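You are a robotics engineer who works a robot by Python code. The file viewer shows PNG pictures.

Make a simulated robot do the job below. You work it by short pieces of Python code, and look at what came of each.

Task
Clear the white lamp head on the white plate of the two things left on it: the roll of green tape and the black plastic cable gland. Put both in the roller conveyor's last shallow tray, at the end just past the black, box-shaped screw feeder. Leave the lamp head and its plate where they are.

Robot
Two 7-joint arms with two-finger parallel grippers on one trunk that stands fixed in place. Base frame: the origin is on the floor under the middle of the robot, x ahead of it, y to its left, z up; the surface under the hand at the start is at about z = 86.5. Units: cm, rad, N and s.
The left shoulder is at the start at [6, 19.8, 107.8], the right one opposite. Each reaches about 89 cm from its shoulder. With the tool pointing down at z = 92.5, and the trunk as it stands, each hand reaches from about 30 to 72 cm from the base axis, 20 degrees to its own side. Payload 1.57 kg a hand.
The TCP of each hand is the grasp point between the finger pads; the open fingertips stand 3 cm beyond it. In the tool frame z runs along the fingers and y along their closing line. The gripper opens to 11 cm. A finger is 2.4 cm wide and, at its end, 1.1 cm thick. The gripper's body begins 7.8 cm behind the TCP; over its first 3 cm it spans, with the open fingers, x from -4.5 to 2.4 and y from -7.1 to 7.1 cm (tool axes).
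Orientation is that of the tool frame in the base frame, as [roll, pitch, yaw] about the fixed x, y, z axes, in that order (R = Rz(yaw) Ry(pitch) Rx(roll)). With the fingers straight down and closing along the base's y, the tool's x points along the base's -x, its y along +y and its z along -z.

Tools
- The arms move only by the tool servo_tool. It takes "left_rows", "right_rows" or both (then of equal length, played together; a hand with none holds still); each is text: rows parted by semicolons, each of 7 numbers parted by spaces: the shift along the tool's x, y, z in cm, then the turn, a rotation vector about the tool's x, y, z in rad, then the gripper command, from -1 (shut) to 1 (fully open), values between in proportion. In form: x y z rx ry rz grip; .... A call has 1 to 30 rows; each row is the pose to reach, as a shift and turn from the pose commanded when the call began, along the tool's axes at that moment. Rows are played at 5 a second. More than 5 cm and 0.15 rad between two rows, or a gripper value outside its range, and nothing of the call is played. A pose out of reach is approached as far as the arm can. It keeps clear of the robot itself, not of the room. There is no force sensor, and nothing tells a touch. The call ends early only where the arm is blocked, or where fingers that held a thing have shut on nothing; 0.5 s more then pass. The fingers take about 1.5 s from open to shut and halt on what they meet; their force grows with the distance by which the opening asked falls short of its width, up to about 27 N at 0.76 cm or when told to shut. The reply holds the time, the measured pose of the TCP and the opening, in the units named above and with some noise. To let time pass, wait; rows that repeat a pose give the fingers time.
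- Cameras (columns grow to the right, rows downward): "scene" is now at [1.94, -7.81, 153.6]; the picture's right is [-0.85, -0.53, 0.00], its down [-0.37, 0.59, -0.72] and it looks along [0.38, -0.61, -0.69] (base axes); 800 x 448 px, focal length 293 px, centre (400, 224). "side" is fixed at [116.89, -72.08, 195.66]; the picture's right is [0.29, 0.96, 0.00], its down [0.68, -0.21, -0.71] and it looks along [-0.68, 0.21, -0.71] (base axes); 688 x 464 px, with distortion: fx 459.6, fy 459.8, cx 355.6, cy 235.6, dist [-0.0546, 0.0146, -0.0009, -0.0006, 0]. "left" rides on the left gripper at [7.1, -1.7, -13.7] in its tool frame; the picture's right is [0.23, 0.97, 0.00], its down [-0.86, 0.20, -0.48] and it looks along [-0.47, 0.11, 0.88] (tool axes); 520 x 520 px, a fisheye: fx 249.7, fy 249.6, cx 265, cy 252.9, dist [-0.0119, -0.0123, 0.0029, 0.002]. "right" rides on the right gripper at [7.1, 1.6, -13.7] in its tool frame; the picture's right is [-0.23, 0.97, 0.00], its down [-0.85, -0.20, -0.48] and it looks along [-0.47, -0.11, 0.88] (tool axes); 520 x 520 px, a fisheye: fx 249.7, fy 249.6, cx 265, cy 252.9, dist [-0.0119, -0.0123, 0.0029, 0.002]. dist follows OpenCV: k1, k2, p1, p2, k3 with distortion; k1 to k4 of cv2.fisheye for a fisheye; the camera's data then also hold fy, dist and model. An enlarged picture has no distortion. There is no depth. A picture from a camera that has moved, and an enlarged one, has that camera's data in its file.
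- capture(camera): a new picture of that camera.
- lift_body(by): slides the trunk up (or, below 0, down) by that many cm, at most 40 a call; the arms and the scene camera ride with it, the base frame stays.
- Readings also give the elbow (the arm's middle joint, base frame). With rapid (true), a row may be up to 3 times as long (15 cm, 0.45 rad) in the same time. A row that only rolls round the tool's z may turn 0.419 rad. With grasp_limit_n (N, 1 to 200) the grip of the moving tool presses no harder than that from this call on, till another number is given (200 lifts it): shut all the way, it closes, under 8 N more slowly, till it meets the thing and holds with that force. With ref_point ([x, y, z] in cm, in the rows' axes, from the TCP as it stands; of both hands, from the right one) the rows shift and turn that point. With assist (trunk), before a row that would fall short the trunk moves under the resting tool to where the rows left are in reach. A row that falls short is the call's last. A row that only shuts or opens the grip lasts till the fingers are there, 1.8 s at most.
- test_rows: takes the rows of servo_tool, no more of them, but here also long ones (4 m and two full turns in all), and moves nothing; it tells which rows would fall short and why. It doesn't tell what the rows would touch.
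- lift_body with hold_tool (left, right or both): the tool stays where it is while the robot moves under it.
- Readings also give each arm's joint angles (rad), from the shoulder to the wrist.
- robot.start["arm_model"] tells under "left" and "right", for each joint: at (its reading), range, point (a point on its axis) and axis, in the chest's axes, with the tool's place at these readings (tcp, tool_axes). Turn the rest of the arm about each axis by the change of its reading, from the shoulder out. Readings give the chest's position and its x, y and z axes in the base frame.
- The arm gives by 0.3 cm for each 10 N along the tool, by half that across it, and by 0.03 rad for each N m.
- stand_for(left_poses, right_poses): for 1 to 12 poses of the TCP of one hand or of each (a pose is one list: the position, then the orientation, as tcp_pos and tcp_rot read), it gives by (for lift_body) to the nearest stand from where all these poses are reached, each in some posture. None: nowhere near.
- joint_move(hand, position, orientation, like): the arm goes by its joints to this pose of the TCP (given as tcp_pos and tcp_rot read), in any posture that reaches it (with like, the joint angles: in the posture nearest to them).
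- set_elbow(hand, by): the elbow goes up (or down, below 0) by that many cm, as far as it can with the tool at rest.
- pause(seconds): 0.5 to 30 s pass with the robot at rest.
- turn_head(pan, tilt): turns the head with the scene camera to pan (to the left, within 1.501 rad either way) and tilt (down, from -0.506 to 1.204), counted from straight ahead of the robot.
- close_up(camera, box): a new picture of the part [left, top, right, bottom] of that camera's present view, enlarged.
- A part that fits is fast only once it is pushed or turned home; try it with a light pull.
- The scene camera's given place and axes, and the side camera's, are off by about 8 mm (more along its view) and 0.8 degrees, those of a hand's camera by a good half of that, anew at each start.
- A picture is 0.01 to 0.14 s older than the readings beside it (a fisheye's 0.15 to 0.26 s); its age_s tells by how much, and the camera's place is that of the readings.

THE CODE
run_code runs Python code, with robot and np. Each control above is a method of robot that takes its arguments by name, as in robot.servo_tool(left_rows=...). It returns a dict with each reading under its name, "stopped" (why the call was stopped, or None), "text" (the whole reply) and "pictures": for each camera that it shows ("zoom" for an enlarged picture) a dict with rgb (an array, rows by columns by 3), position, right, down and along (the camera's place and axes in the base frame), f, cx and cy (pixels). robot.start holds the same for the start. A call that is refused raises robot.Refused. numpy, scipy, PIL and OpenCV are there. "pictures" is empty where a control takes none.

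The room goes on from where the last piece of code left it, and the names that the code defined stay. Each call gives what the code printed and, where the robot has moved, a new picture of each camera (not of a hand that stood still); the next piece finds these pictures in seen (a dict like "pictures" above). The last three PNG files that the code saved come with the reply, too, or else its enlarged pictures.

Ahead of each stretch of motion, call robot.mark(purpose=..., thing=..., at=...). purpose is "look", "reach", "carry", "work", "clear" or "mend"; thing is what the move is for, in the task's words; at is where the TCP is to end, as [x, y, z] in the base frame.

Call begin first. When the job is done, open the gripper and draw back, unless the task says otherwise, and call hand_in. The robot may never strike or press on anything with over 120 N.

Request:
begin()

```text
The code runs in /workdir/runs/start0.
t: 0.0
left_tcp_pos: [54.93, 19.76, 108.57]
left_tcp_rot: [3.14, 0.002, -3.141]
left_opening: 11.02
left_joint angles: [-0.496, 0.454, -0.456, 1.346, -0.157, 1.41, 0.106]
left_elbow: [21.18, 22.89, 134.61]
right_tcp_pos: [18.59, -57.82, 108.54]
right_tcp_rot: [3.141, -0.001, 3.141]
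right_opening: 11.0
right_joint angles: [1.328, -0.23, 0.155, 1.737, -0.101, 1.311, -1.162]
right_elbow: [5.64, -27.05, 137.94]
trunk travel left (down, up): [-52.6, 6.4]
chest position: [0.15, -0.07, 107.78]
chest axes: [[1.0, 0.0, -0.0011], [0.0, 1.0, 0.0007], [0.0011, -0.0007, 1.0]]
head pan, tilt: [-1.016, 0.764]
at 0 s; pictures: scene, right, left, side
```

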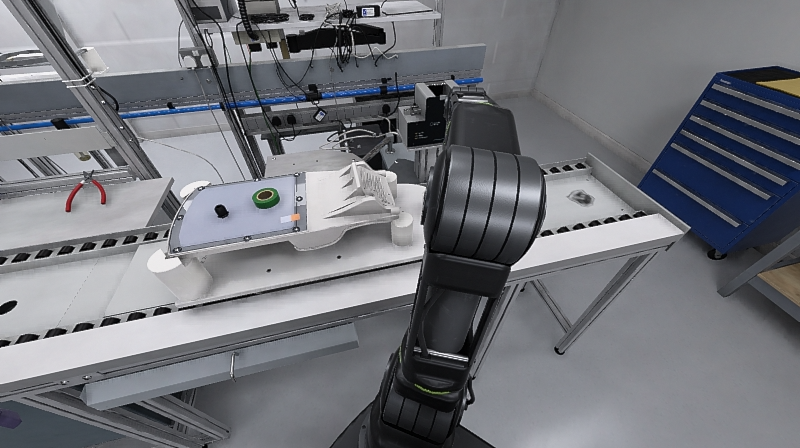

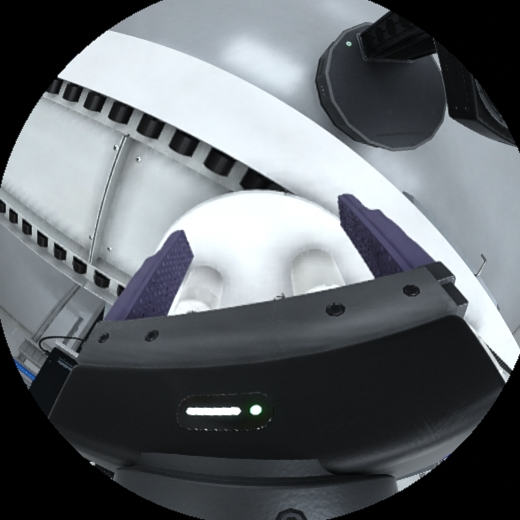

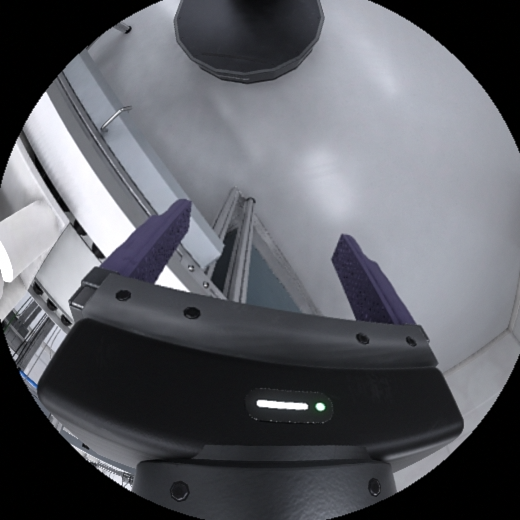

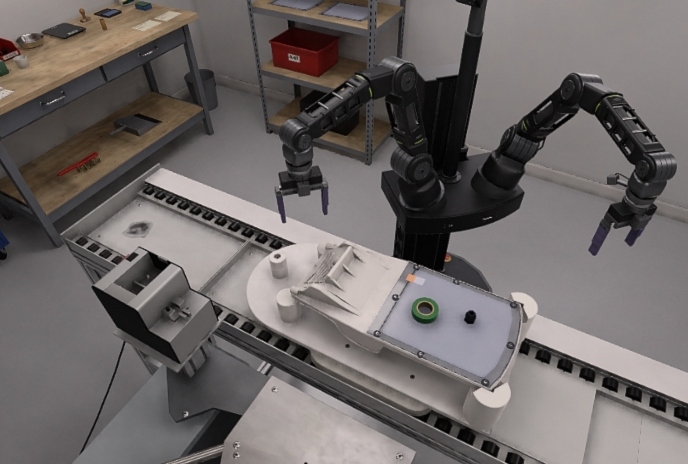

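```python
from PIL import Image
import cv2, json
print(robot.start.keys())
for k,v in robot.start['pictures'].items():
    print(k,{a:b for a,b in v.items() if a!='rgb'})
print(robot.start['arm_model'])
z1=robot.close_up(camera='scene',box=[190,160,320,250])
z2=robot.close_up(camera='side',box=[385,270,505,350])
z3=robot.close_up(camera='side',box=[50,150,290,330])
for z in (z1,z2,z3):
    print(z['text']); print({a:b for a,b in z['pictures']['zoom'].items() if a!='rgb'}, z['pictures']['zoom']['rgb'].shape)
```

```text
dict_keys(['stopped', 'text', 't', 'left_tcp_pos', 'left_tcp_rot', 'left_opening', 'left_joint angles', 'left_elbow', 'right_tcp_pos', 'right_tcp_rot', 'right_opening', 'right_joint angles', 'right_elbow', 'trunk travel left (down, up)', 'chest position', 'chest axes', 'head pan, tilt', 'pictures', 'arm_model'])
scene {'position': array([  1.94,  -7.81, 153.6 ]), 'right': array([-8.497e-01, -5.272e-01,  5.000e-04]), 'down': array([-0.3657,  0.5886, -0.7209]), 'along': array([ 0.3798, -0.6128, -0.693 ]), 'f': 293.0, 'cx': 400.0, 'cy': 224.0, 'age_s': 0.015}
right {'position': array([ 11.64, -56.16, 122.12]), 'right': array([2.281e-01, 9.736e-01, 1.000e-04]), 'down': array([ 0.8556, -0.2006,  0.4771]), 'along': array([ 0.4646, -0.1087, -0.8788]), 'f': 249.7, 'cx': 265.0, 'cy': 252.9, 'fy': 249.6, 'dist': array([-0.0119, -0.0123,  0.0029,  0.002 ]), 'model': 'fisheye', 'age_s': 0.235}
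left {'position': array([ 47.85,  18.15, 122.23]), 'right': array([-0.2291,  0.9734,  0.0013]), 'down': array([0.8545, 0.2004, 0.4792]), 'along': array([ 0.4663,  0.1109, -0.8777]), 'f': 249.7, 'cx': 265.0, 'cy': 252.9, 'fy': 249.6, 'dist': array([-0.0119, -0.0123,  0.0029,  0.002 ]), 'model': 'fisheye', 'age_s': 0.222}
side {'position': array([116.89, -72.08, 195.66]), 'right': array([0.2932, 0.9561, 0.    ]), 'down': array([ 0.6754, -0.2071, -0.7077]), 'along': array([-0.6766,  0.2075, -0.7065]), 'f': 459.6, 'cx': 355.6, 'cy': 235.6, 'fy': 459.8, 'dist': array([-0.0546,  0.0146, -0.0009, -0.0006,  0.    ]), 'model': 'radial', 'age_s': 0.097}
{'left': {'at': [-0.49498, 0.45448, -0.45466, 1.34565, -0.1576, 1.40988, 0.10594], 'range': [[-2.25147, 2.25147], [-1.46608, 2.05949], [-2.56563, 2.56563], [0.03491, 2.56563], [-2.86234, 2.86234], [-1.41372, 1.41372], [-3.00197, 3.00197]], 'point': [[5.9, 14.41, -15.04], [5.89, 19.92, 0.02], [9.45, 20.96, 8.48], [21.07, 22.92, 26.89], [32.22, 22.31, 28.73], [54.59, 19.94, 25.16], [54.61, 19.93, 18.16]], 'axis': [[-0.001, 0.3436, 0.9391], [0.4753, 0.8264, -0.3018], [-0.3854, -0.1129, -0.9158], [0.0796, 0.9847, -0.1549], [-0.9822, 0.104, 0.1567], [0.1053, 0.9944, 0.0001], [-0.0035, 0.0003, 1.0]], 'slides': [False, False, False, False, False, False, False], 'tcp': [54.67, 19.93, 0.86], 'tool_axes': [[-1.0, -0.0003, -0.0035], [-0.0003, 1.0, -0.0003], [0.0035, -0.0003, -1.0]]}, 'right': {'at': [1.32872, -0.23056, 0.15481, 1.73608, -0.10175, 1.31074, -1.16187], 'range': [[-2.25147, 2.25147], [-1.46608, 2.05949], [-2.56563, 2.56563], [0.03491, 2.56563], [-2.86234, 2.86234], [-1.41372, 1.41372], [-3.00197, 3.00197]], 'point': [[5.9, -14.28, -15.02], [5.89, -19.77, 0.04], [5.37, -20.92, 9.2], [5.54, -26.93, 30.22], [9.69, -37.42, 30.94], [18.45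, -57.63, 25.11], [18.45, -57.63, 18.11]], 'axis': [[0.001, 0.3422, -0.9396], [0.9707, 0.2253, 0.0831], [-0.0558, -0.1248, 0.9906], [0.9231, 0.3717, 0.0988], [0.3845, -0.8869, -0.256], [0.9176, 0.3976, 0.0007], [0.001, -0.0008, -1.0]], 'slides': [False, False, False, False, False, False, False], 'tcp': [18.47, -57.65, 0.81], 'tool_axes': [[-1.0, 0.0, -0.001], [0.0, 1.0, -0.0008], [0.001, -0.0008, -1.0]]}}
4.98 times; it has an f, cx and cy of its own
{'position': array([  1.94,  -7.81, 153.6 ]), 'right': array([-8.497e-01, -5.272e-01,  5.000e-04]), 'down': array([-0.3657,  0.5886, -0.7209]), 'along': array([ 0.3798, -0.6128, -0.693 ]), 'f': 1458.7, 'cx': 1121.8, 'cy': 318.6, 'age_s': 0.015} (448, 800, 3)
5.65 times; it has an f, cx and cy of its own
{'position': array([116.89, -72.08, 195.66]), 'right': array([0.2932, 0.9561, 0.    ]), 'down': array([ 0.6754, -0.2071, -0.7077]), 'along': array([-0.6766,  0.2075, -0.7065]), 'f': 2597.9, 'cx': -165.7, 'cy': -194.4, 'age_s': 0.097} (459, 688, 3)
2.49 times; it has an f, cx and cy of its own
{'position': array([116.89, -72.08, 195.66]), 'right': array([0.2932, 0.9561, 0.    ]), 'down': array([ 0.6754, -0.2071, -0.7077]), 'along': array([-0.6766,  0.2075, -0.7065]), 'f': 1144.6, 'cx': 815.1, 'cy': 217.3, 'age_s': 0.097} (459, 688, 3)
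at 0 s; pictures: 002_zoom.png, 003_zoom.png, 004_zoom.png
```

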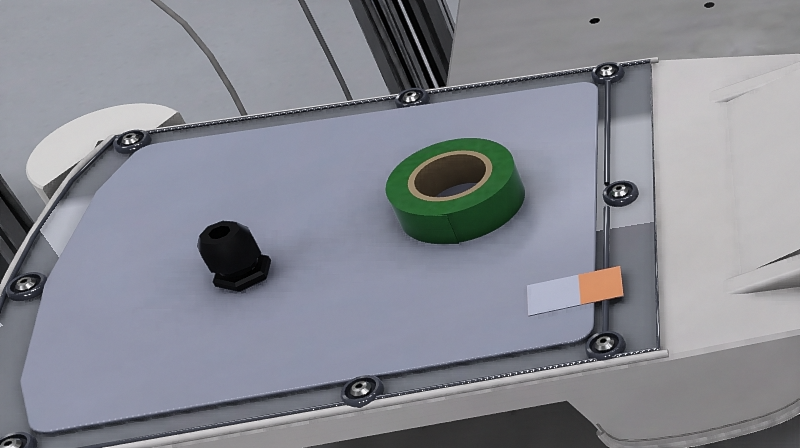

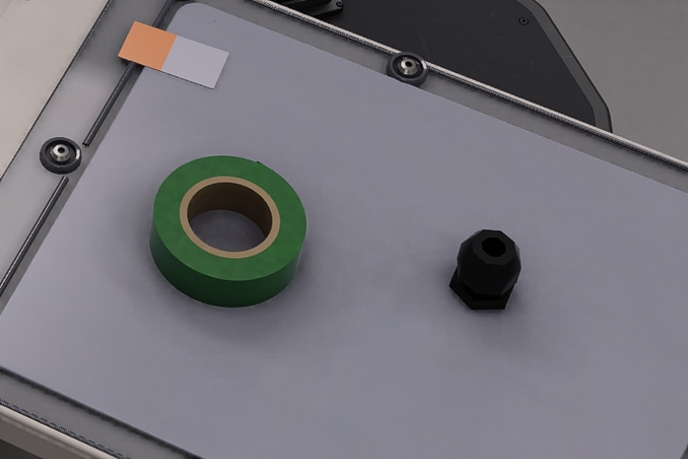

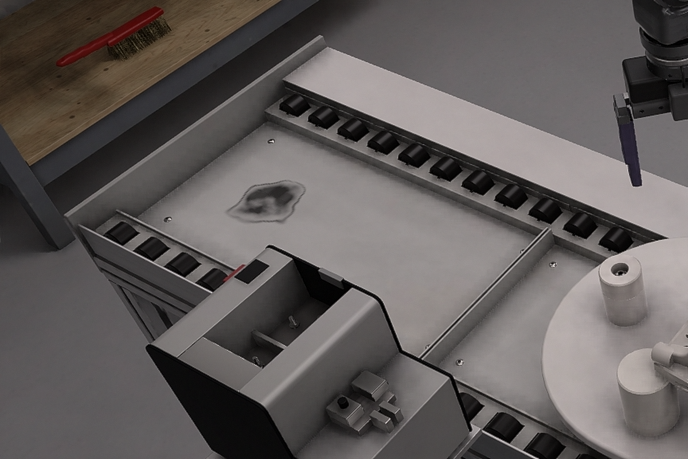

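```python
def ray(cam,u,v):
    f=cam['f']; fy=cam.get('fy',f)
    K=np.array([[f,0,cam['cx']],[0,fy,cam['cy']],[0,0,1]],float)
    p=np.array([[[u,v]]],float)
    m=cam.get('model')
    if m=='fisheye':
        x,y=cv2.fisheye.undistortPoints(p,K,np.array(cam['dist'],float))[0,0]
    elif m=='radial':
        x,y=cv2.undistortPoints(p,K,np.array(cam['dist'],float))[0,0]
    else:
        x,y=(u-cam['cx'])/f,(v-cam['cy'])/fy
    d=x*np.array(cam['right'])+y*np.array(cam['down'])+np.array(cam['along'])
    return np.array(cam['position'],float),d/np.linalg.norm(d)
def tri(*rs):
    A=np.zeros((3,3));b=np.zeros(3)
    for o,d in rs:
        M=np.eye(3)-np.outer(d,d);A+=M;b+=M@o
    p=np.linalg.solve(A,b)
    return p.round(2),[round(float(np.linalg.norm(np.cross(p-o,d))),2) for o,d in rs]
def atz(r,z):
    o,d=r; return (o+d*(z-o[2])/d[2]).round(2)
def proj(cam,P):
    P=np.atleast_2d(np.array(P,float))-np.array(cam['position'])
    C=np.stack([P@np.array(cam['right']),P@np.array(cam['down']),P@np.array(cam['along'])],1)
    f=cam['f']; fy=cam.get('fy',f)
    K=np.array([[f,0,cam['cx']],[0,fy,cam['cy']],[0,0,1]],float)
    m=cam.get('model')
    if m=='fisheye':
        return cv2.fisheye.projectPoints(C[None],np.zeros(3),np.zeros(3),K,np.array(cam['dist'],float))[0][0]
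    return cv2.projectPoints(C,np.zeros(3),np.zeros(3),K,np.array(cam['dist'],float) if m=='radial' else None)[0][:,0]
A=z1['pictures']['zoom'];B=z2['pictures']['zoom'];C=z3['pictures']['zoom']
print('tape top',tri(ray(A,450,175),ray(B,229,217)))
print('gland top',tri(ray(A,219,232),ray(B,493,247)))
print('screw mid',tri(ray(A,620,190),ray(B,61,151)))
print('screw near',tri(ray(A,361,386),ray(B,408,65)))
print('tab corner',tri(ray(A,527,285),ray(B,215,89)))
print('tab corner2',tri(ray(A,528,315),ray(B,229,52)))
print('tab corner3',tri(ray(A,622,266),ray(B,118,57)))
z4=robot.close_up(camera='scene',box=[520,140,700,260])
z5=robot.close_up(camera='scene',box=[360,60,540,200])
z6=robot.close_up(camera='side',box=[230,220,560,450])
```

```text
tape top (array([ 60.73, -38.43, 108.47]), [0.49, 0.49])
gland top (array([ 65.7 , -29.28, 109.18]), [0.61, 0.61])
screw mid (array([ 54.4 , -43.25, 106.88]), [0.46, 0.46])
screw near (array([ 54.35, -27.24, 106.76]), [0.72, 0.72])
tab corner (array([ 53.09, -35.75, 106.78]), [0.61, 0.61])
tab corner2 (array([ 51.39, -34.34, 106.83]), [0.58, 0.58])
tab corner3 (array([ 50.17, -39.09, 106.81]), [0.57, 0.57])
at 0 s; pictures: 005_zoom.png, 006_zoom.png, 007_zoom.png
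```

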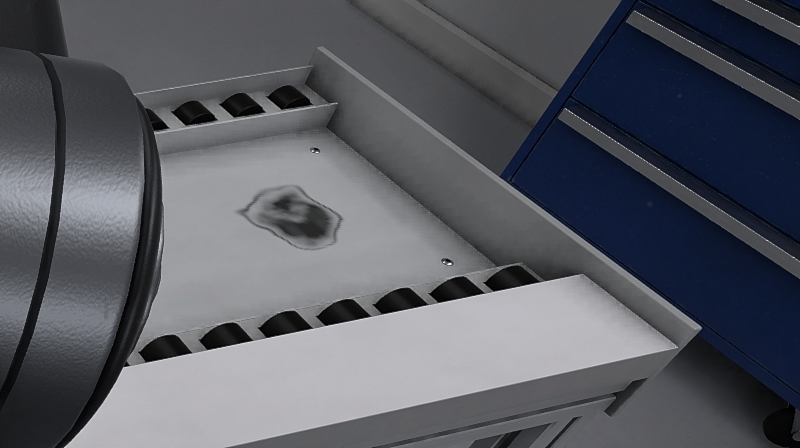

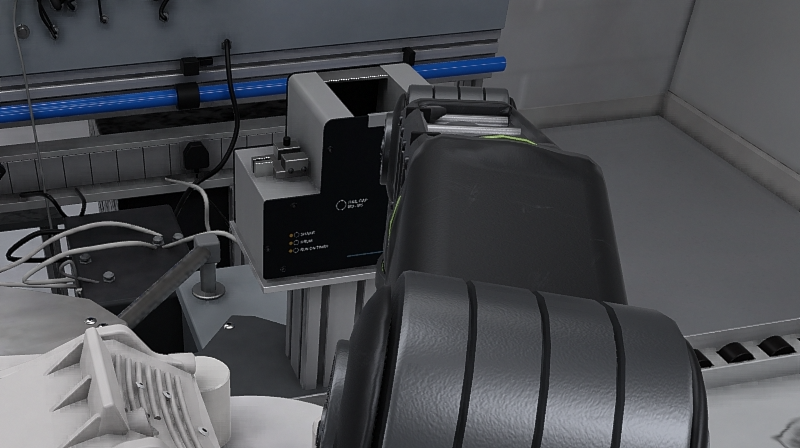

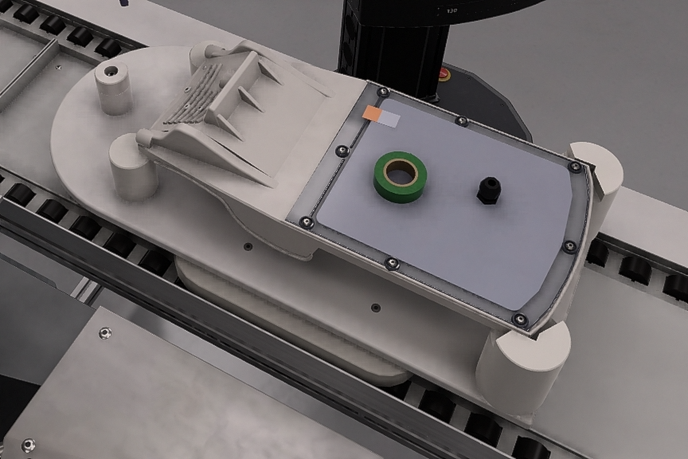

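```python
D=z4['pictures']['zoom'];E=z5['pictures']['zoom'];F=z6['pictures']['zoom']
print('tray screw far',tri(ray(D,315,150),ray(C,168,219)))
print('tray screw near',tri(ray(D,447,261),ray(C,271,141)))
print('end plate top near',tri(ray(D,700,325),ray(C,322,36)))
print('end plate top far',tri(ray(D,320,47),ray(C,66,215)))
print('stain tip',tri(ray(D,238,211),ray(C,282,221)))
print('rail corner',tri(ray(D,583,275),ray(C,283,80)))
print('rail corner out',tri(ray(D,677,347),ray(C,327,47)))
S=robot.start['pictures']
for n,(u,v) in dict(s1=(522,250),s2=(553,264),s3=(460,362),s4=(428,347),s5=(271,141),s6=(168,219),stain=(267,200)).items():
    print(n,[atz(ray(C,u,v),z) for z in (84,86.5)])
z7=robot.close_up(camera='right',box=[0,60,260,320])
z8=robot.close_up(camera='right',box=[150,170,380,330])
z9=robot.close_up(camera='scene',box=[290,140,440,260])
```

```text
tray screw far (array([ -10.01, -122.36,   88.99]), [0.04, 0.04])
tray screw near (array([ -22.32, -109.8 ,   89.12]), [0.05, 0.05])
end plate top near (array([ -36.48, -101.04,   95.64]), [0.15, 0.15])
end plate top far (array([  -6.88, -131.52,   95.27]), [0.06, 0.06])
stain tip (array([  -5.21, -107.98,   88.92]), [0.02, 0.02])
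rail corner (array([ -30.37, -107.04,   93.33]), [0.06, 0.06])
rail corner out (array([ -36.37, -100.86,   93.51]), [0.01, 0.01])
s1 [array([  4.36, -78.72,  84.  ]), array([  6.88, -78.58,  86.5 ])]
s2 [array([  8.14, -75.1 ,  84.  ]), array([ 10.58, -75.03,  86.5 ])]
s3 [array([ 21.19, -88.25,  84.  ]), array([ 23.34, -87.89,  86.5 ])]
s4 [array([ 17.64, -91.85,  84.  ]), array([ 19.87, -91.41,  86.5 ])]
s5 [array([ -28.92, -111.57,   84.  ]), array([ -25.66, -110.69,   86.5 ])]
s6 [array([ -15.89, -124.68,   84.  ]), array([ -12.91, -123.51,   86.5 ])]
stain [array([ -15.86, -111.75,   84.  ]), array([ -12.89, -110.86,   86.5 ])]
at 0 s; pictures: 008_zoom.png, 009_zoom.png, 010_zoom.png
```

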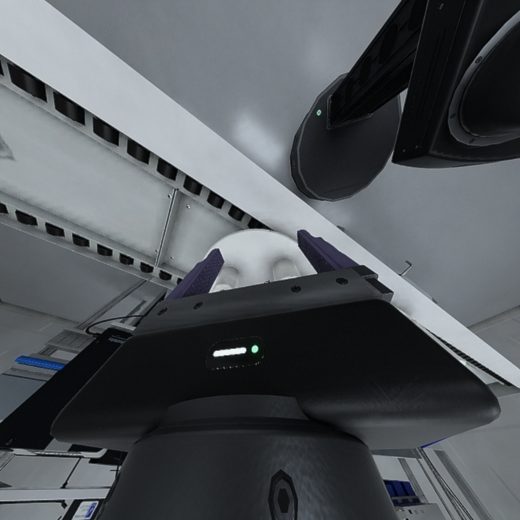

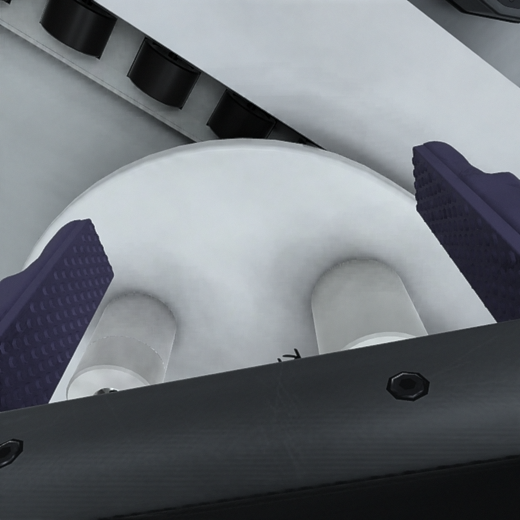

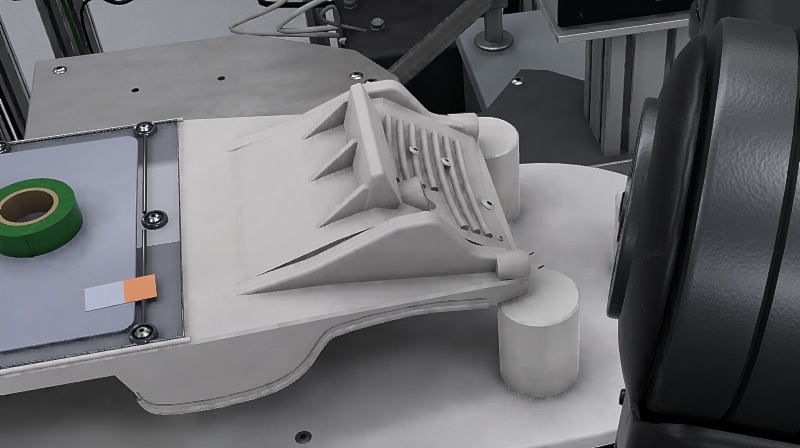

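```python
G=z9['pictures']['zoom']
print('fin top far',tri(ray(G,358,85),ray(F,211,115)))
print('fin top near',tri(ray(G,382,178),ray(F,253,53)))
print('post far top',tri(ray(G,488,138),ray(F,128,150)))
print('post near top',tri(ray(G,540,297),ray(F,208,55)))
print(proj(S['side'],[[18.59,-57.82-5.5,105.54],[18.59,-57.82+5.5,105.54],[54.93,19.76-5.5,105.57],[54.93,19.76+5.5,105.57]]))
z10=robot.close_up(camera='side',box=[245,155,360,232])
z11=robot.close_up(camera='side',box=[560,185,675,262])
z12=robot.close_up(camera='side',box=[70,230,280,390])
```

```text
fin top far (array([ 47.91, -58.06, 111.44]), [0.41, 0.41])
fin top near (array([ 39.65, -50.2 , 111.59]), [0.32, 0.32])
post far top (array([ 43.54, -68.15, 102.73]), [0.15, 0.15])
post near top (array([ 30.17, -54.11, 102.85]), [0.27, 0.27])
[[284.48135946 220.18197901]
 [321.62235616 212.63925958]
 [591.67606425 250.26747083]
 [624.20903247 241.73333818]]
at 0 s; pictures: 011_zoom.png, 012_zoom.png, 013_zoom.png
```

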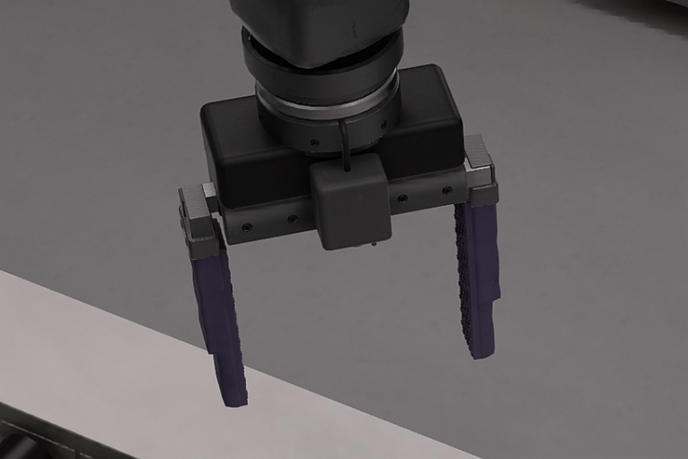

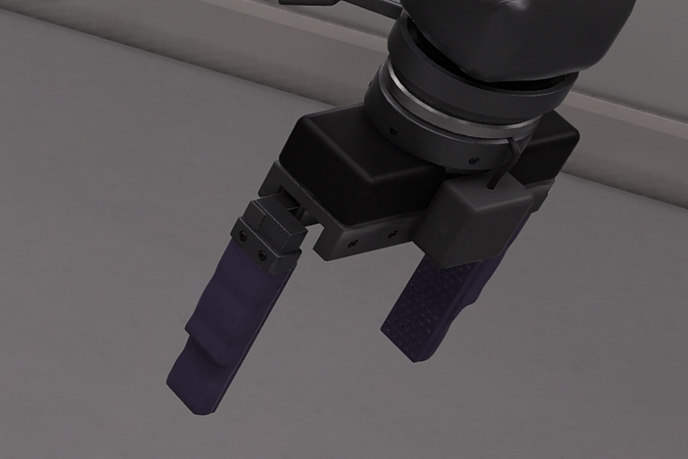

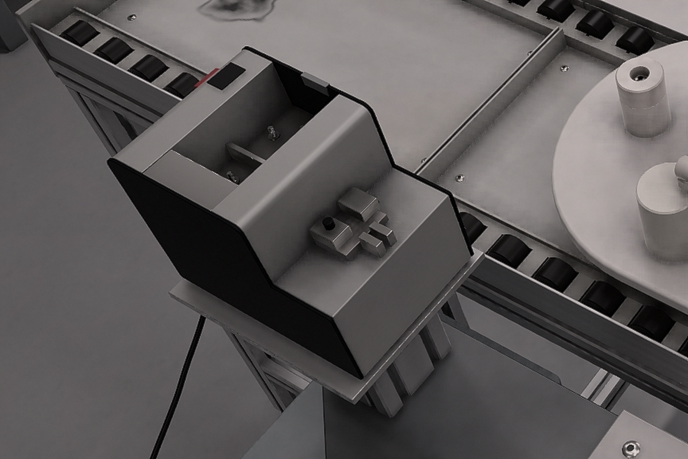

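```python
from scipy.spatial.transform import Rotation as Rot, Slerp
H=z10['pictures']['zoom'];I=z11['pictures']['zoom'];J=z12['pictures']['zoom']
print('feeder low corner near',tri(ray(E,263,200),ray(J,451,193)))
print('feeder low corner far',tri(ray(E,234,151),ray(J,332,318)))
print('feeder top near',tri(ray(E,328,119),ray(J,370,106)))
print('feeder plate corner',tri(ray(E,263,287),ray(J,484,253)))
def pose(r,h='right'):
    return np.array(r[h+'_tcp_pos'],float),Rot.from_euler('xyz',r[h+'_tcp_rot']).as_matrix()
def overlay(cam,pts,name,s=2):
    im=cv2.resize(np.ascontiguousarray(cam['rgb']),None,fx=s,fy=s,interpolation=cv2.INTER_CUBIC)
    im=np.clip((im/255.)**0.7*255,0,255).astype(np.uint8)
    for u,v in proj(cam,pts):
        cv2.circle(im,(int(round(u*s)),int(round(v*s))),2,(255,0,0),-1)
    Image.fromarray(im).save(name)
tips=np.array([[x,y,3] for y in(-5.5,5.5) for x in(-1.2,1.2)])
p,R=pose(robot.start); overlay(H,p+tips@R.T,'a.png'); print(proj(H,p+tips@R.T))
overlay(z8['pictures']['zoom'],p+tips@R.T,'c.png'); print(proj(z8['pictures']['zoom'],p+tips@R.T))
p,R=pose(robot.start,'left'); overlay(I,p+tips@R.T,'b.png'); print(proj(I,p+tips@R.T))
```

```text
feeder low corner near (array([ 47.01, -84.91, 112.47]), [0.07, 0.07])
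feeder low corner far (array([ 56.13, -94.22, 112.23]), [0.19, 0.19])
feeder top near (array([ 42.62, -89.2 , 119.79]), [0.01, 0.01])
feeder plate corner (array([ 46.52, -84.21, 103.26]), [0.05, 0.05])
[[242.56910607 404.67119921]
 [233.25073284 372.26486006]
 [464.62603711 359.3986651 ]
 [452.7975489  328.08143868]]
[[126.36566719 279.62205617]
 [102.96067433 223.54049953]
 [415.59529909 219.29974844]
 [409.73491277 155.21566919]]
[[203.51236907 401.78396031]
 [170.63509615 366.42808409]
 [398.34548171 351.90168974]
 [363.55472803 317.82231909]]
at 0 s; pictures: a.png, c.png, b.png
```

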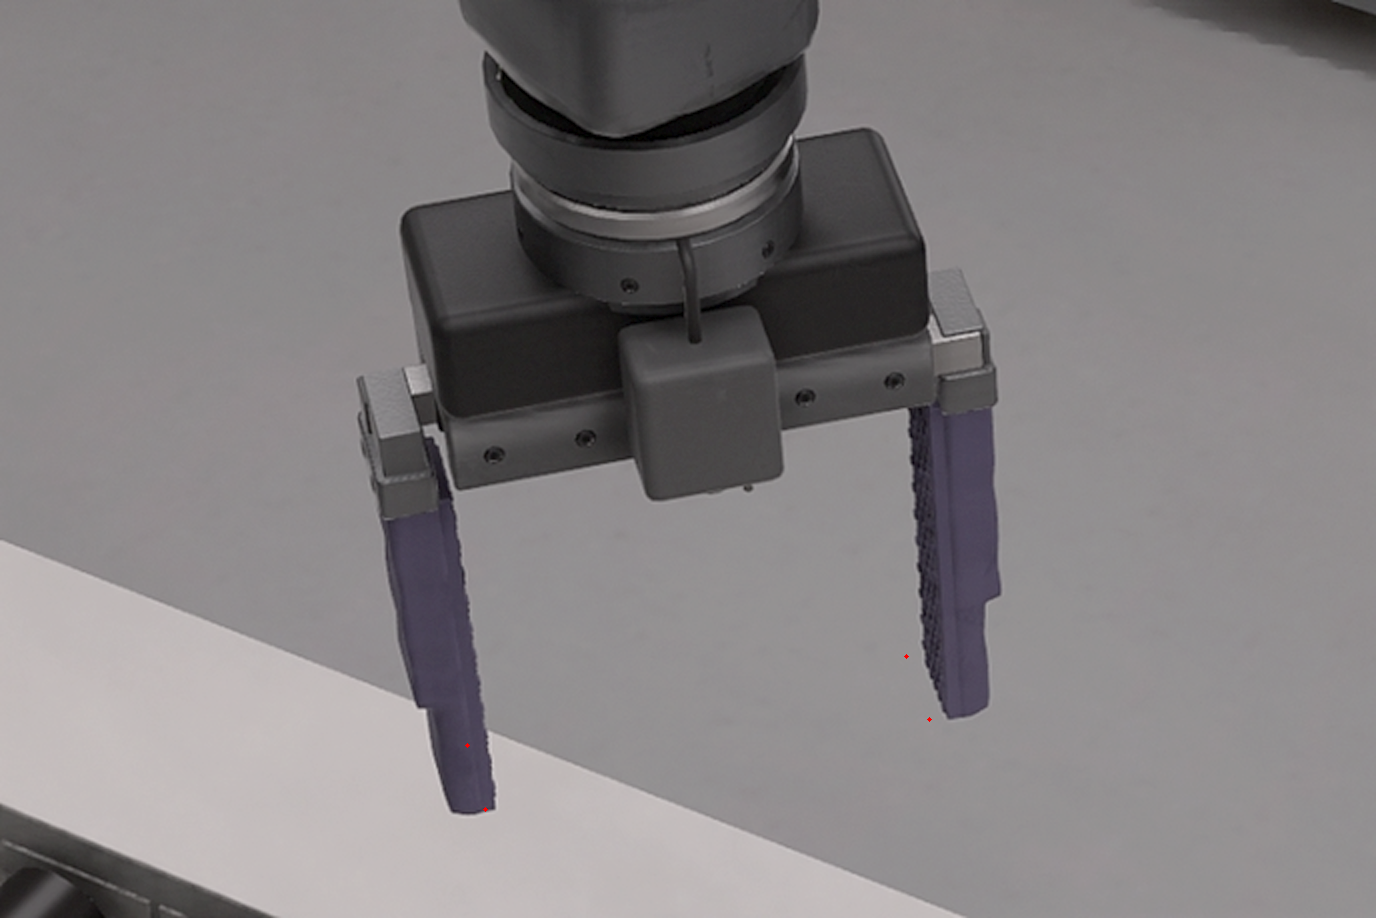

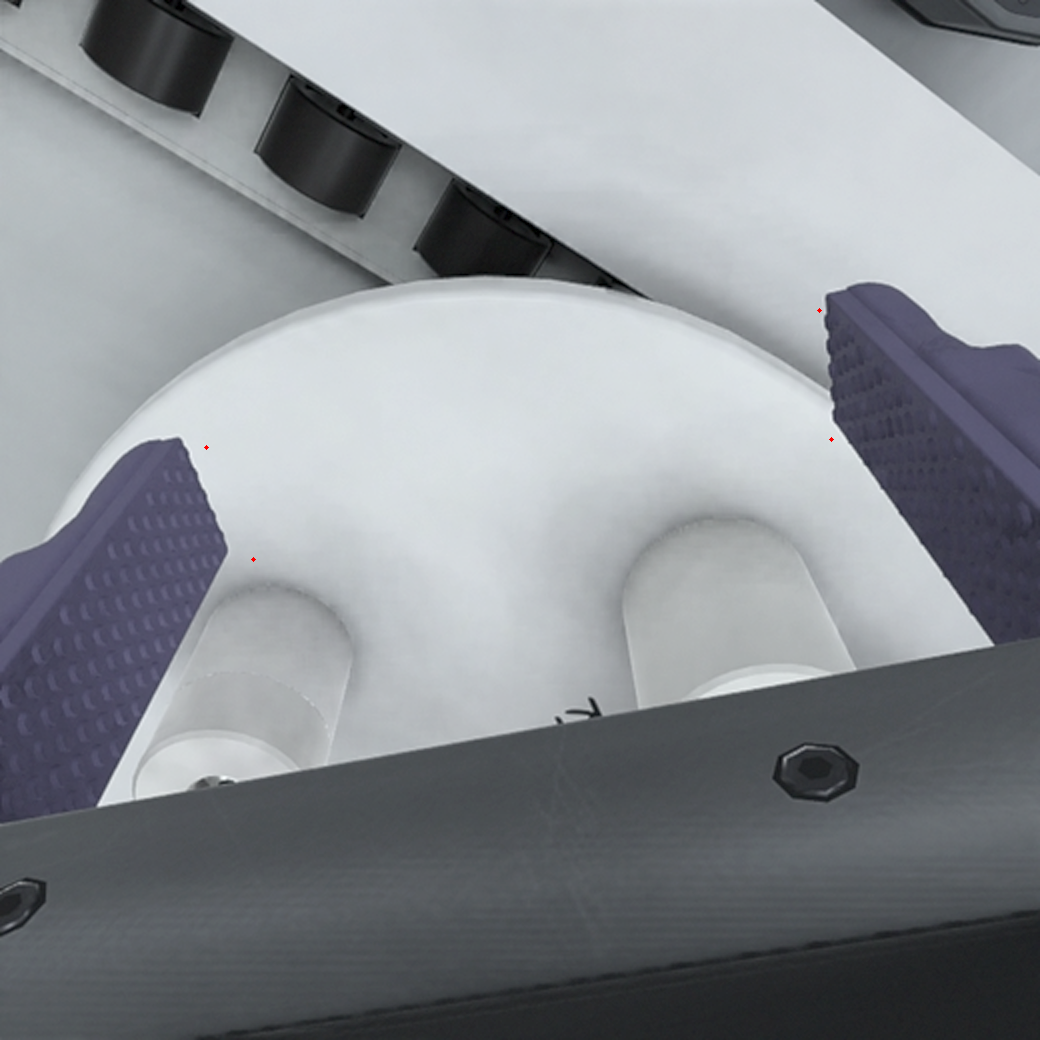

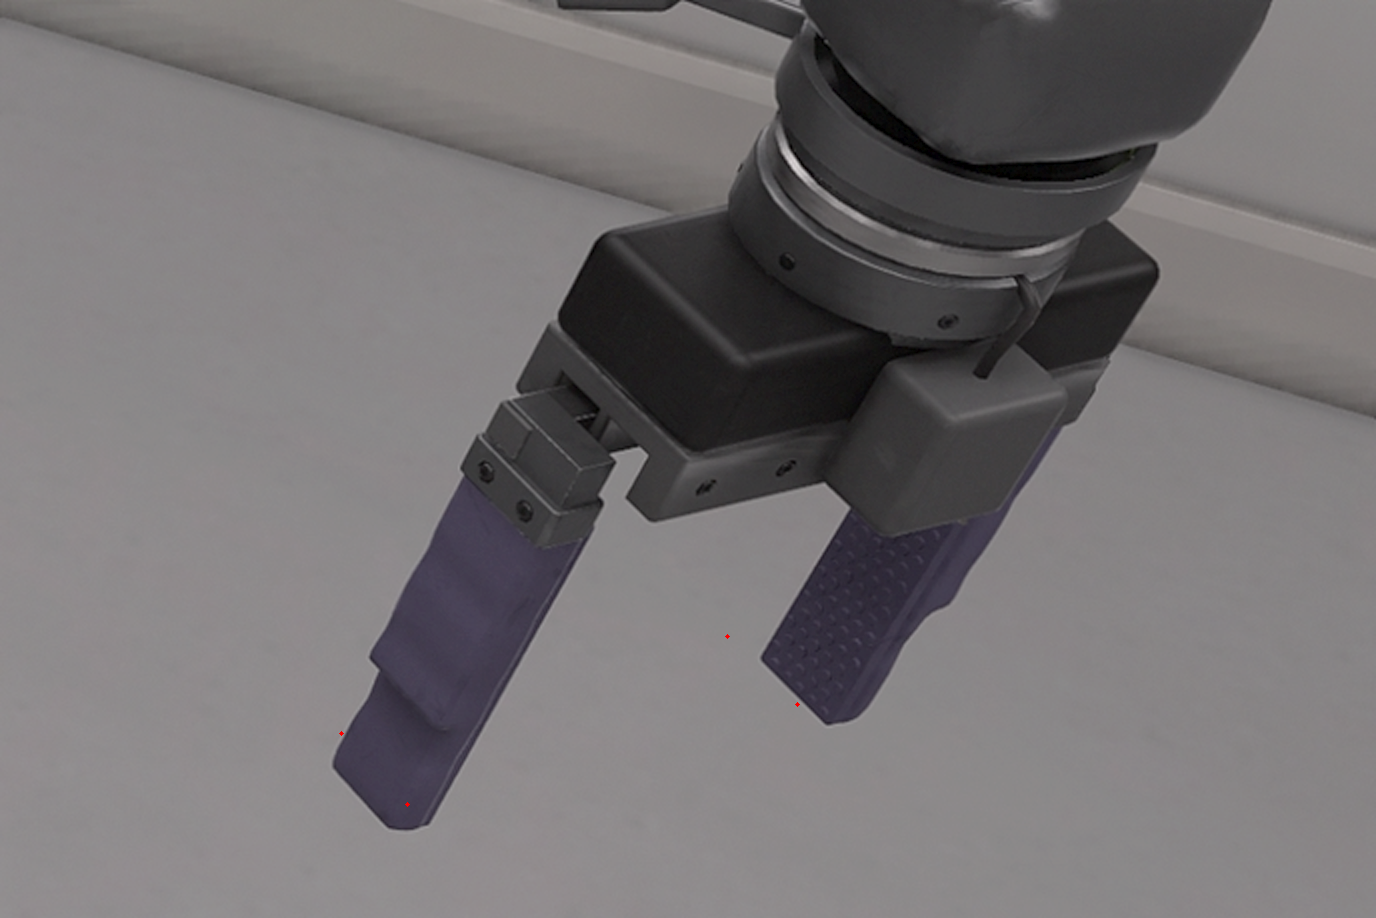

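```python
from scipy.interpolate import BSpline
def ori(az,th):
    az,th=np.radians(az),np.radians(th)
    z=np.array([np.sin(th)*np.cos(az),np.sin(th)*np.sin(az),-np.cos(th)]);y=np.array([-np.sin(az),np.cos(az),0])
    return np.stack([np.cross(y,z),y,z],1)
def hdir(az): return np.array([np.cos(np.radians(az)),np.sin(np.radians(az)),0])
UP=np.array([0,0,1.])
cmd=dict(p=np.array([18.59,-57.82,108.54]),R=ori(0,0),g=1.0)
def gval(w): return w/5.5-1
def plan(ctrl,R1,g1=None,n=None,rspan=(0,1),gspan=(0,1),vmax=4.0,start=None):
    c=start or cmd
    P=np.array([c['p']]+[np.array(q,float) for q in ctrl]);k=min(3,len(P)-1)
    t=np.r_[[0]*k,np.linspace(0,1,len(P)-k+1),[1]*k]
    Q=BSpline(t,P,k)(np.linspace(0,1,1000));s=np.r_[0,np.cumsum(np.linalg.norm(np.diff(Q,axis=0),axis=1))];L=s[-1]
    if n is None: n=int(min(30,max(4,np.ceil(L/vmax*1.25))))
    tt=(np.arange(n)+.5)/n; v=np.minimum(1,np.minimum(tt,1-tt)/0.2); f=np.cumsum(v)/v.sum()
    sl=Slerp([0,1],Rot.from_matrix([c['R'],R1])); g1=c['g'] if g1 is None else g1
    out=[]
    for a in f:
        p=np.array([np.interp(a*L,s,Q[:,i]) for i in range(3)])
        b=np.clip((a-rspan[0])/(rspan[1]-rspan[0]),0,1); e=np.clip((a-gspan[0])/(gspan[1]-gspan[0]),0,1)
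        out.append((p,sl(b).as_matrix(),c['g']+(g1-c['g'])*e))
    return out
def rows(path):
    return '; '.join(' '.join('%.4f'%x for x in np.r_[cmd['R'].T@(p-cmd['p']),Rot.from_matrix(cmd['R'].T@R).as_rotvec(),g]) for p,R,g in path)
def go(path,**kw):
    global last
    last=robot.servo_tool(right_rows=rows(path),**kw)
    cmd.update(p=path[-1][0].copy(),R=path[-1][1].copy(),g=path[-1][2])
    p,R=pose(last)
    print('t',last['t'],'stopped',last['stopped'],'pos',p,'err',(p-cmd['p']).round(2),'rot err',Rot.from_matrix(R@cmd['R'].T).as_rotvec().round(3),'open',last['right_opening'],'elbow',last['right_elbow'],'q',last['right_joint angles'],'chest',last['chest position'])
    return last
def show(path):
    for p,R,g in path: print(p.round(1),round(g,2))
azT=-22
tape=np.array([60.7,-38.6,106.7])
gT=tape-0.8*hdir(azT)+3.5*UP
preT=gT-1.5*hdir(azT)+6*UP
path=plan([[19,-57,116],[28,-50,121.5],[48,-38,121],preT],ori(azT,30),gval(9.2),rspan=(0.05,0.95))
show(path)
print(robot.test_rows(right_rows=rows(path))['text'])
far=[path[4],path[8],path[-1],(gT,ori(azT,30),0),(gT+10*UP,ori(azT,30),0),(np.array([42,-60,120]),ori(-50,30),0),(np.array([15,-82,116]),ori(-80,30),0),(np.array([3,-93,104]),ori(-95,30),0),(np.array([3,-93,92.3]),ori(-95,30),0)]
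print(robot.test_rows(right_rows=rows(far))['text'])
```

```text
[ 18.6 -57.8 109.1] 1.0
[ 18.9 -57.5 110.7] 0.99
[ 19.6 -56.7 113.3] 0.97
[ 21.6 -55.2 116.1] 0.94
[ 24.2 -53.2 118. ] 0.92
[ 27.2 -51.1 119.2] 0.9
[ 30.3 -49.1 119.9] 0.87
[ 33.4 -47.  120.4] 0.85
[ 36.7 -45.1 120.6] 0.82
[ 40.  -43.2 120.6] 0.8
[ 43.4 -41.6 120.4] 0.78
[ 46.8 -40.2 119.9] 0.75
[ 50.4 -39.  119.1] 0.73
[ 53.9 -38.2 118. ] 0.7
[ 56.5 -37.9 117.1] 0.69
[ 58.1 -37.8 116.4] 0.68
[ 58.6 -37.7 116.2] 0.67
right hand would fall short: row 3, 4, 5, 6, 7, 8 (row 3: joint 6 at its end (1 is at the shoulder); short by 0.5 cm and 0.0 rad; another posture of the arm reaches the last pose; with assist the robot looks for a place from which the rows are in reach)
right hand would fall short: row 1, 2 (row 1: joint 6 at its end (1 is at the shoulder); short by 5.1 cm and 0.07 rad; another posture of the arm reaches the last pose; with assist the robot looks for a place from which the rows are in reach)
at 0 s; pictures: scene, side
```

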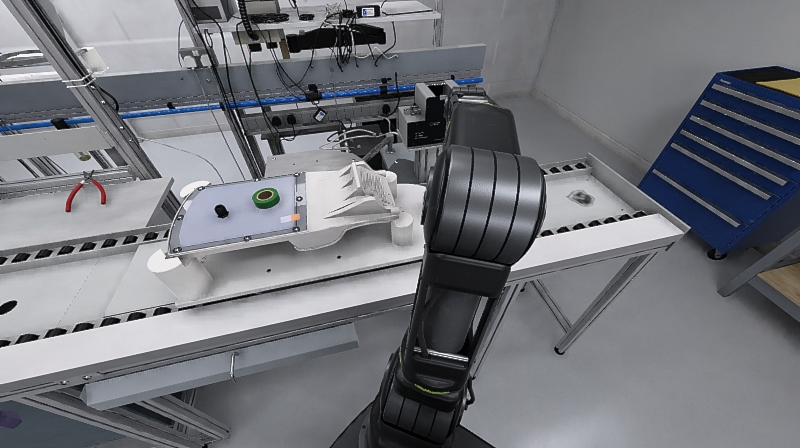

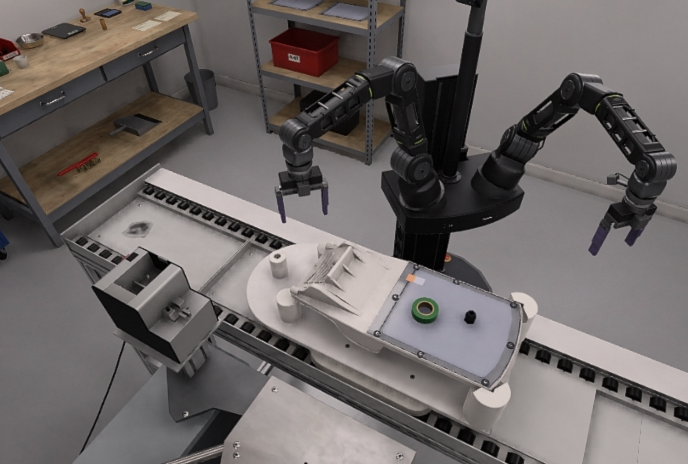

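```python
def ori2(az,th,yaw):
    return ori(az,th)@ori(az,0).T@ori(yaw,0)
path0=plan([[19,-57,116],[28,-50,120.5],[48,-38,120],preT],ori(azT,30),gval(9.2),n=18)
path=[]
for i,(p,R,g) in enumerate(path0):
    rad=np.degrees(np.arctan2(p[1]+19.8,p[0]-6))
    a=(i+1)/len(path0)
    radE=np.degrees(np.arctan2(preT[1]+19.8,preT[0]-6))
    az=rad+(azT-radE)*a
    th=([3,8,14,20,25,28,29.5]+[30]*30)[i]
    path.append((p,ori2(az,th,azT*(3*a*a-2*a**3)),g))
def steps(path):
    P=[(cmd['p'],cmd['R'],0)]+path
    return max(np.linalg.norm(a[0]-b[0]) for a,b in zip(P,P[1:])),max(Rot.from_matrix(a[1].T@b[1]).magnitude() for a,b in zip(P,P[1:]))
print(steps(path))
for p,R,g in path: print(p.round(1),(p+np.array([[1.2,-6.6,3],[-1.2,-6.6,3],[-1.2,6.6,3]])@R.T).round(1).tolist())
print(robot.test_rows(right_rows=rows(path))['text'])
```

```text
(np.float64(3.541873245788335), 0.10797019132825646)
[ 18.6 -57.8 109. ] [[17.4, -64.5, 106.3], [19.8, -64.5, 106.4], [19.9, -51.3, 105.7]]
[ 18.8 -57.5 110.5] [[17.6, -64.5, 108.3], [20.0, -64.5, 108.4], [20.2, -51.4, 106.7]]
[ 19.4 -56.9 112.8] [[18.2, -64.0, 111.2], [20.6, -64.0, 111.4], [21.1, -51.2, 108.5]]
[ 21.1 -55.5 115.4] [[19.9, -62.7, 114.5], [22.2, -62.8, 114.8], [23.1, -50.2, 110.7]]
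[ 23.5 -53.7 117.2] [[22.2, -60.9, 116.7], [24.5, -61.0, 117.2], [26.0, -48.8, 112.4]]
[ 26.3 -51.8 118.3] [[24.9, -59.0, 117.8], [27.2, -59.1, 118.5], [29.1, -47.0, 113.6]]
[ 29.1 -49.8 119. ] [[27.7, -57.0, 118.3], [29.9, -57.1, 119.1], [32.4, -45.0, 114.5]]
[ 32.1 -47.9 119.4] [[30.6, -55.0, 118.4], [32.8, -55.2, 119.4], [35.6, -43.0, 115.2]]
[ 35.1 -46.  119.7] [[33.5, -53.1, 118.3], [35.6, -53.3, 119.3], [38.9, -41.0, 115.8]]
[ 38.1 -44.2 119.8] [[36.5, -51.2, 118.1], [38.6, -51.5, 119.1], [42.1, -39.2, 116.2]]
[ 41.3 -42.6 119.7] [[39.6, -49.4, 117.6], [41.6, -49.9, 118.8], [45.5, -37.4, 116.5]]
[ 44.5 -41.1 119.4] [[42.7, -47.8, 117.1], [44.7, -48.3, 118.2], [48.8, -35.9, 116.6]]
[ 47.8 -39.8 119. ] [[45.9, -46.4, 116.4], [47.9, -47.0, 117.6], [52.2, -34.6, 116.4]]
[ 51.1 -38.8 118.4] [[49.2, -45.3, 115.5], [51.2, -46.0, 116.7], [55.7, -33.6, 116.0]]
[ 54.4 -38.1 117.5] [[52.4, -44.5, 114.5], [54.4, -45.3, 115.7], [59.1, -32.9, 115.4]]
[ 56.7 -37.8 116.8] [[54.7, -44.2, 113.7], [56.7, -44.9, 114.9], [61.5, -32.6, 114.8]]
[ 58.1 -37.8 116.4] [[56.1, -44.1, 113.2], [58.0, -44.8, 114.4], [62.9, -32.6, 114.4]]
[ 58.6 -37.7 116.2] [[56.5, -44.0, 113.0], [58.4, -44.8, 114.2], [63.4, -32.6, 114.2]]
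every row is in reach
at 0 s; pictures: scene, side
```

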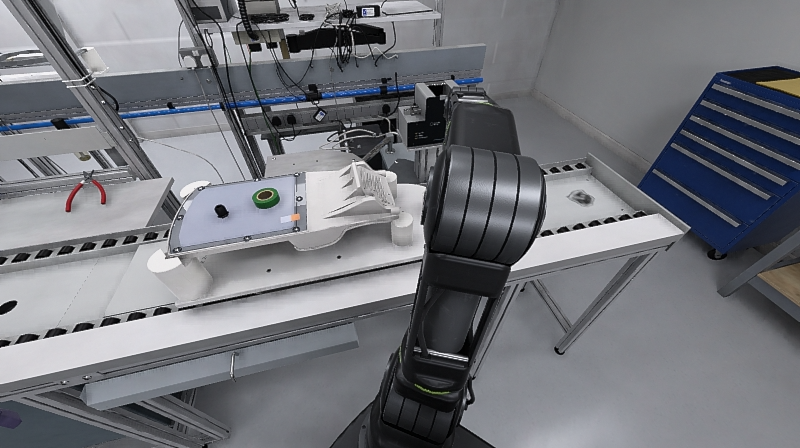

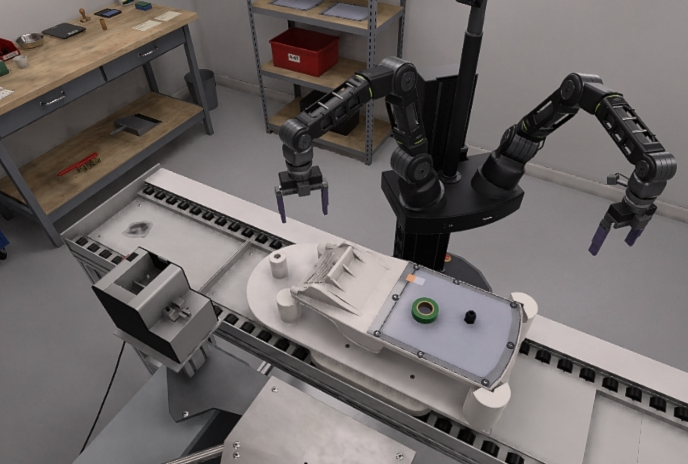

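```python
robot.mark(purpose='reach',thing='roll of green tape',at=gT.round(1).tolist())
r1=go(path)
y1=robot.close_up(camera='right',box=[160,120,380,340])['pictures']['zoom']
y2=robot.close_up(camera='side',box=[365,245,500,340])['pictures']['zoom']
y3=robot.close_up(camera='scene',box=[190,140,340,235])['pictures']['zoom']
```

```text
t 4.8 stopped None pos [ 58.47 -37.73 116.34] err [-0.1   0.01  0.14] rot err [-0.001 -0.     0.   ] open 9.31 elbow [16.17, -19.26, 136.79] q [2.096, -0.48, 1.613, 1.485, 0.201, 0.951, -0.072] chest [0.16, -0.16, 107.8]
at 5 s; pictures: scene, right, side, 020_zoom.png, 021_zoom.png, 022_zoom.png
```

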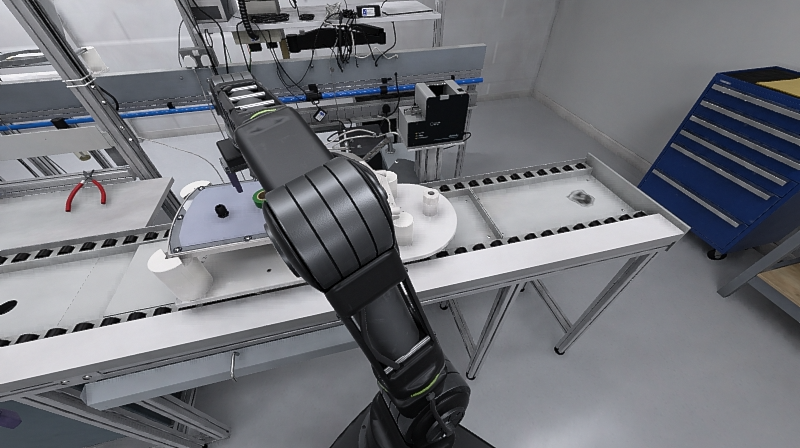

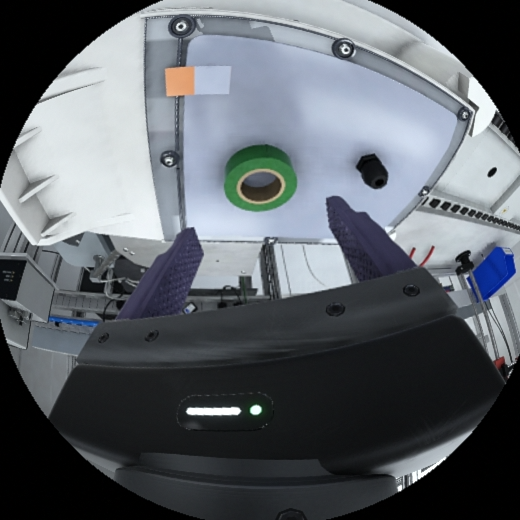

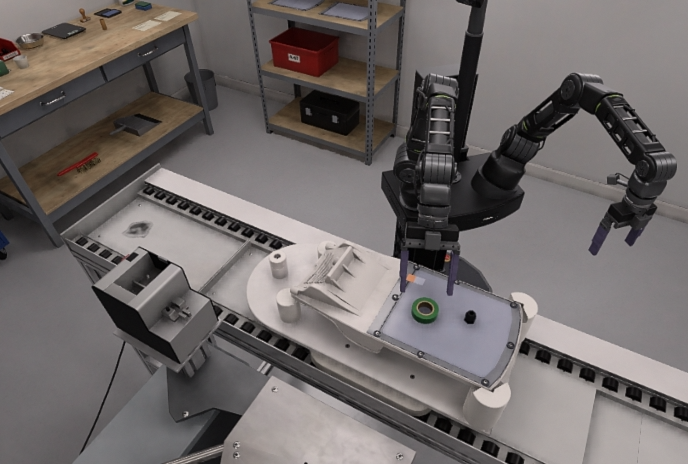

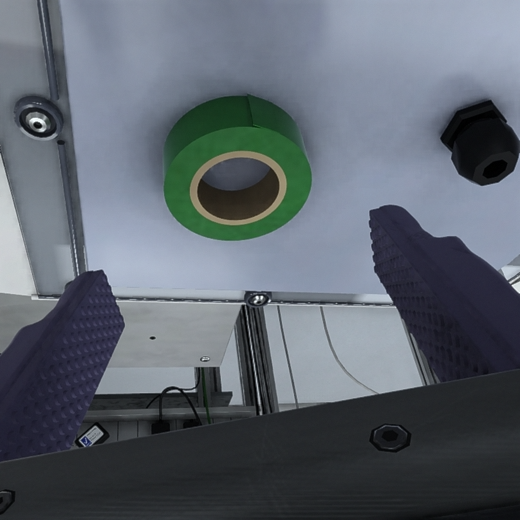

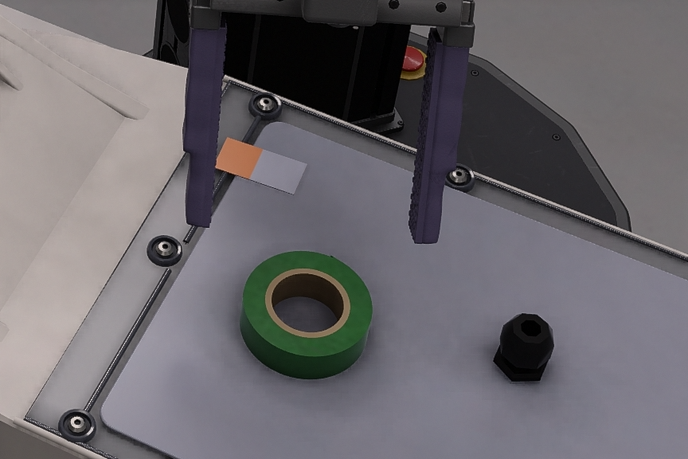

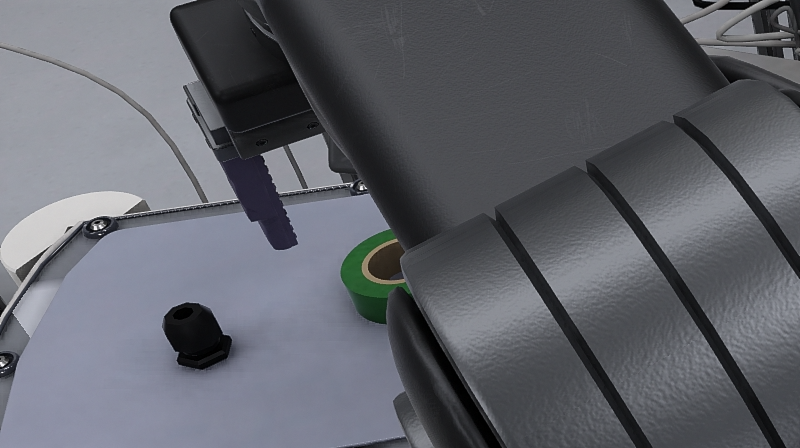

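```python
s1=dict(seen)
y4=robot.close_up(camera='right',box=[150,10,400,230])['pictures']['zoom']
y5=robot.close_up(camera='scene',box=[430,150,630,265])['pictures']['zoom']
p,R=pose(r1)
tips=np.array([[x,y,3] for y in(-4.65,4.65) for x in(-1.2,1.2)])
print(proj(y1,p+tips@R.T),proj(y2,p+tips@R.T),proj(y3,p+tips@R.T))
Image.fromarray(y4['rgb']).resize((1040,1040),Image.BICUBIC).save('a.png')
Image.fromarray(y5['rgb']).resize((1600,896),Image.BICUBIC).save('b.png')
Image.fromarray(S['right']['rgb']).crop((60,110,240,290)).resize((900,900),Image.BICUBIC).save('c.png')
```

```text
[[134.42391305 335.72579153]
 [112.79019337 281.29963854]
 [370.68119554 286.49153555]
 [363.22896584 225.63855019]] [[205.70623368 222.19447336]
 [204.31681878 203.46649546]
 [406.5432593  235.94848608]
 [400.69339607 216.81432595]] [[449.53346939 134.27365535]
 [470.55861991 172.8857132 ]
 [258.51532695 197.67739969]
 [279.71458833 238.96394437]]
at 5 s; pictures: a.png, b.png, c.png
```

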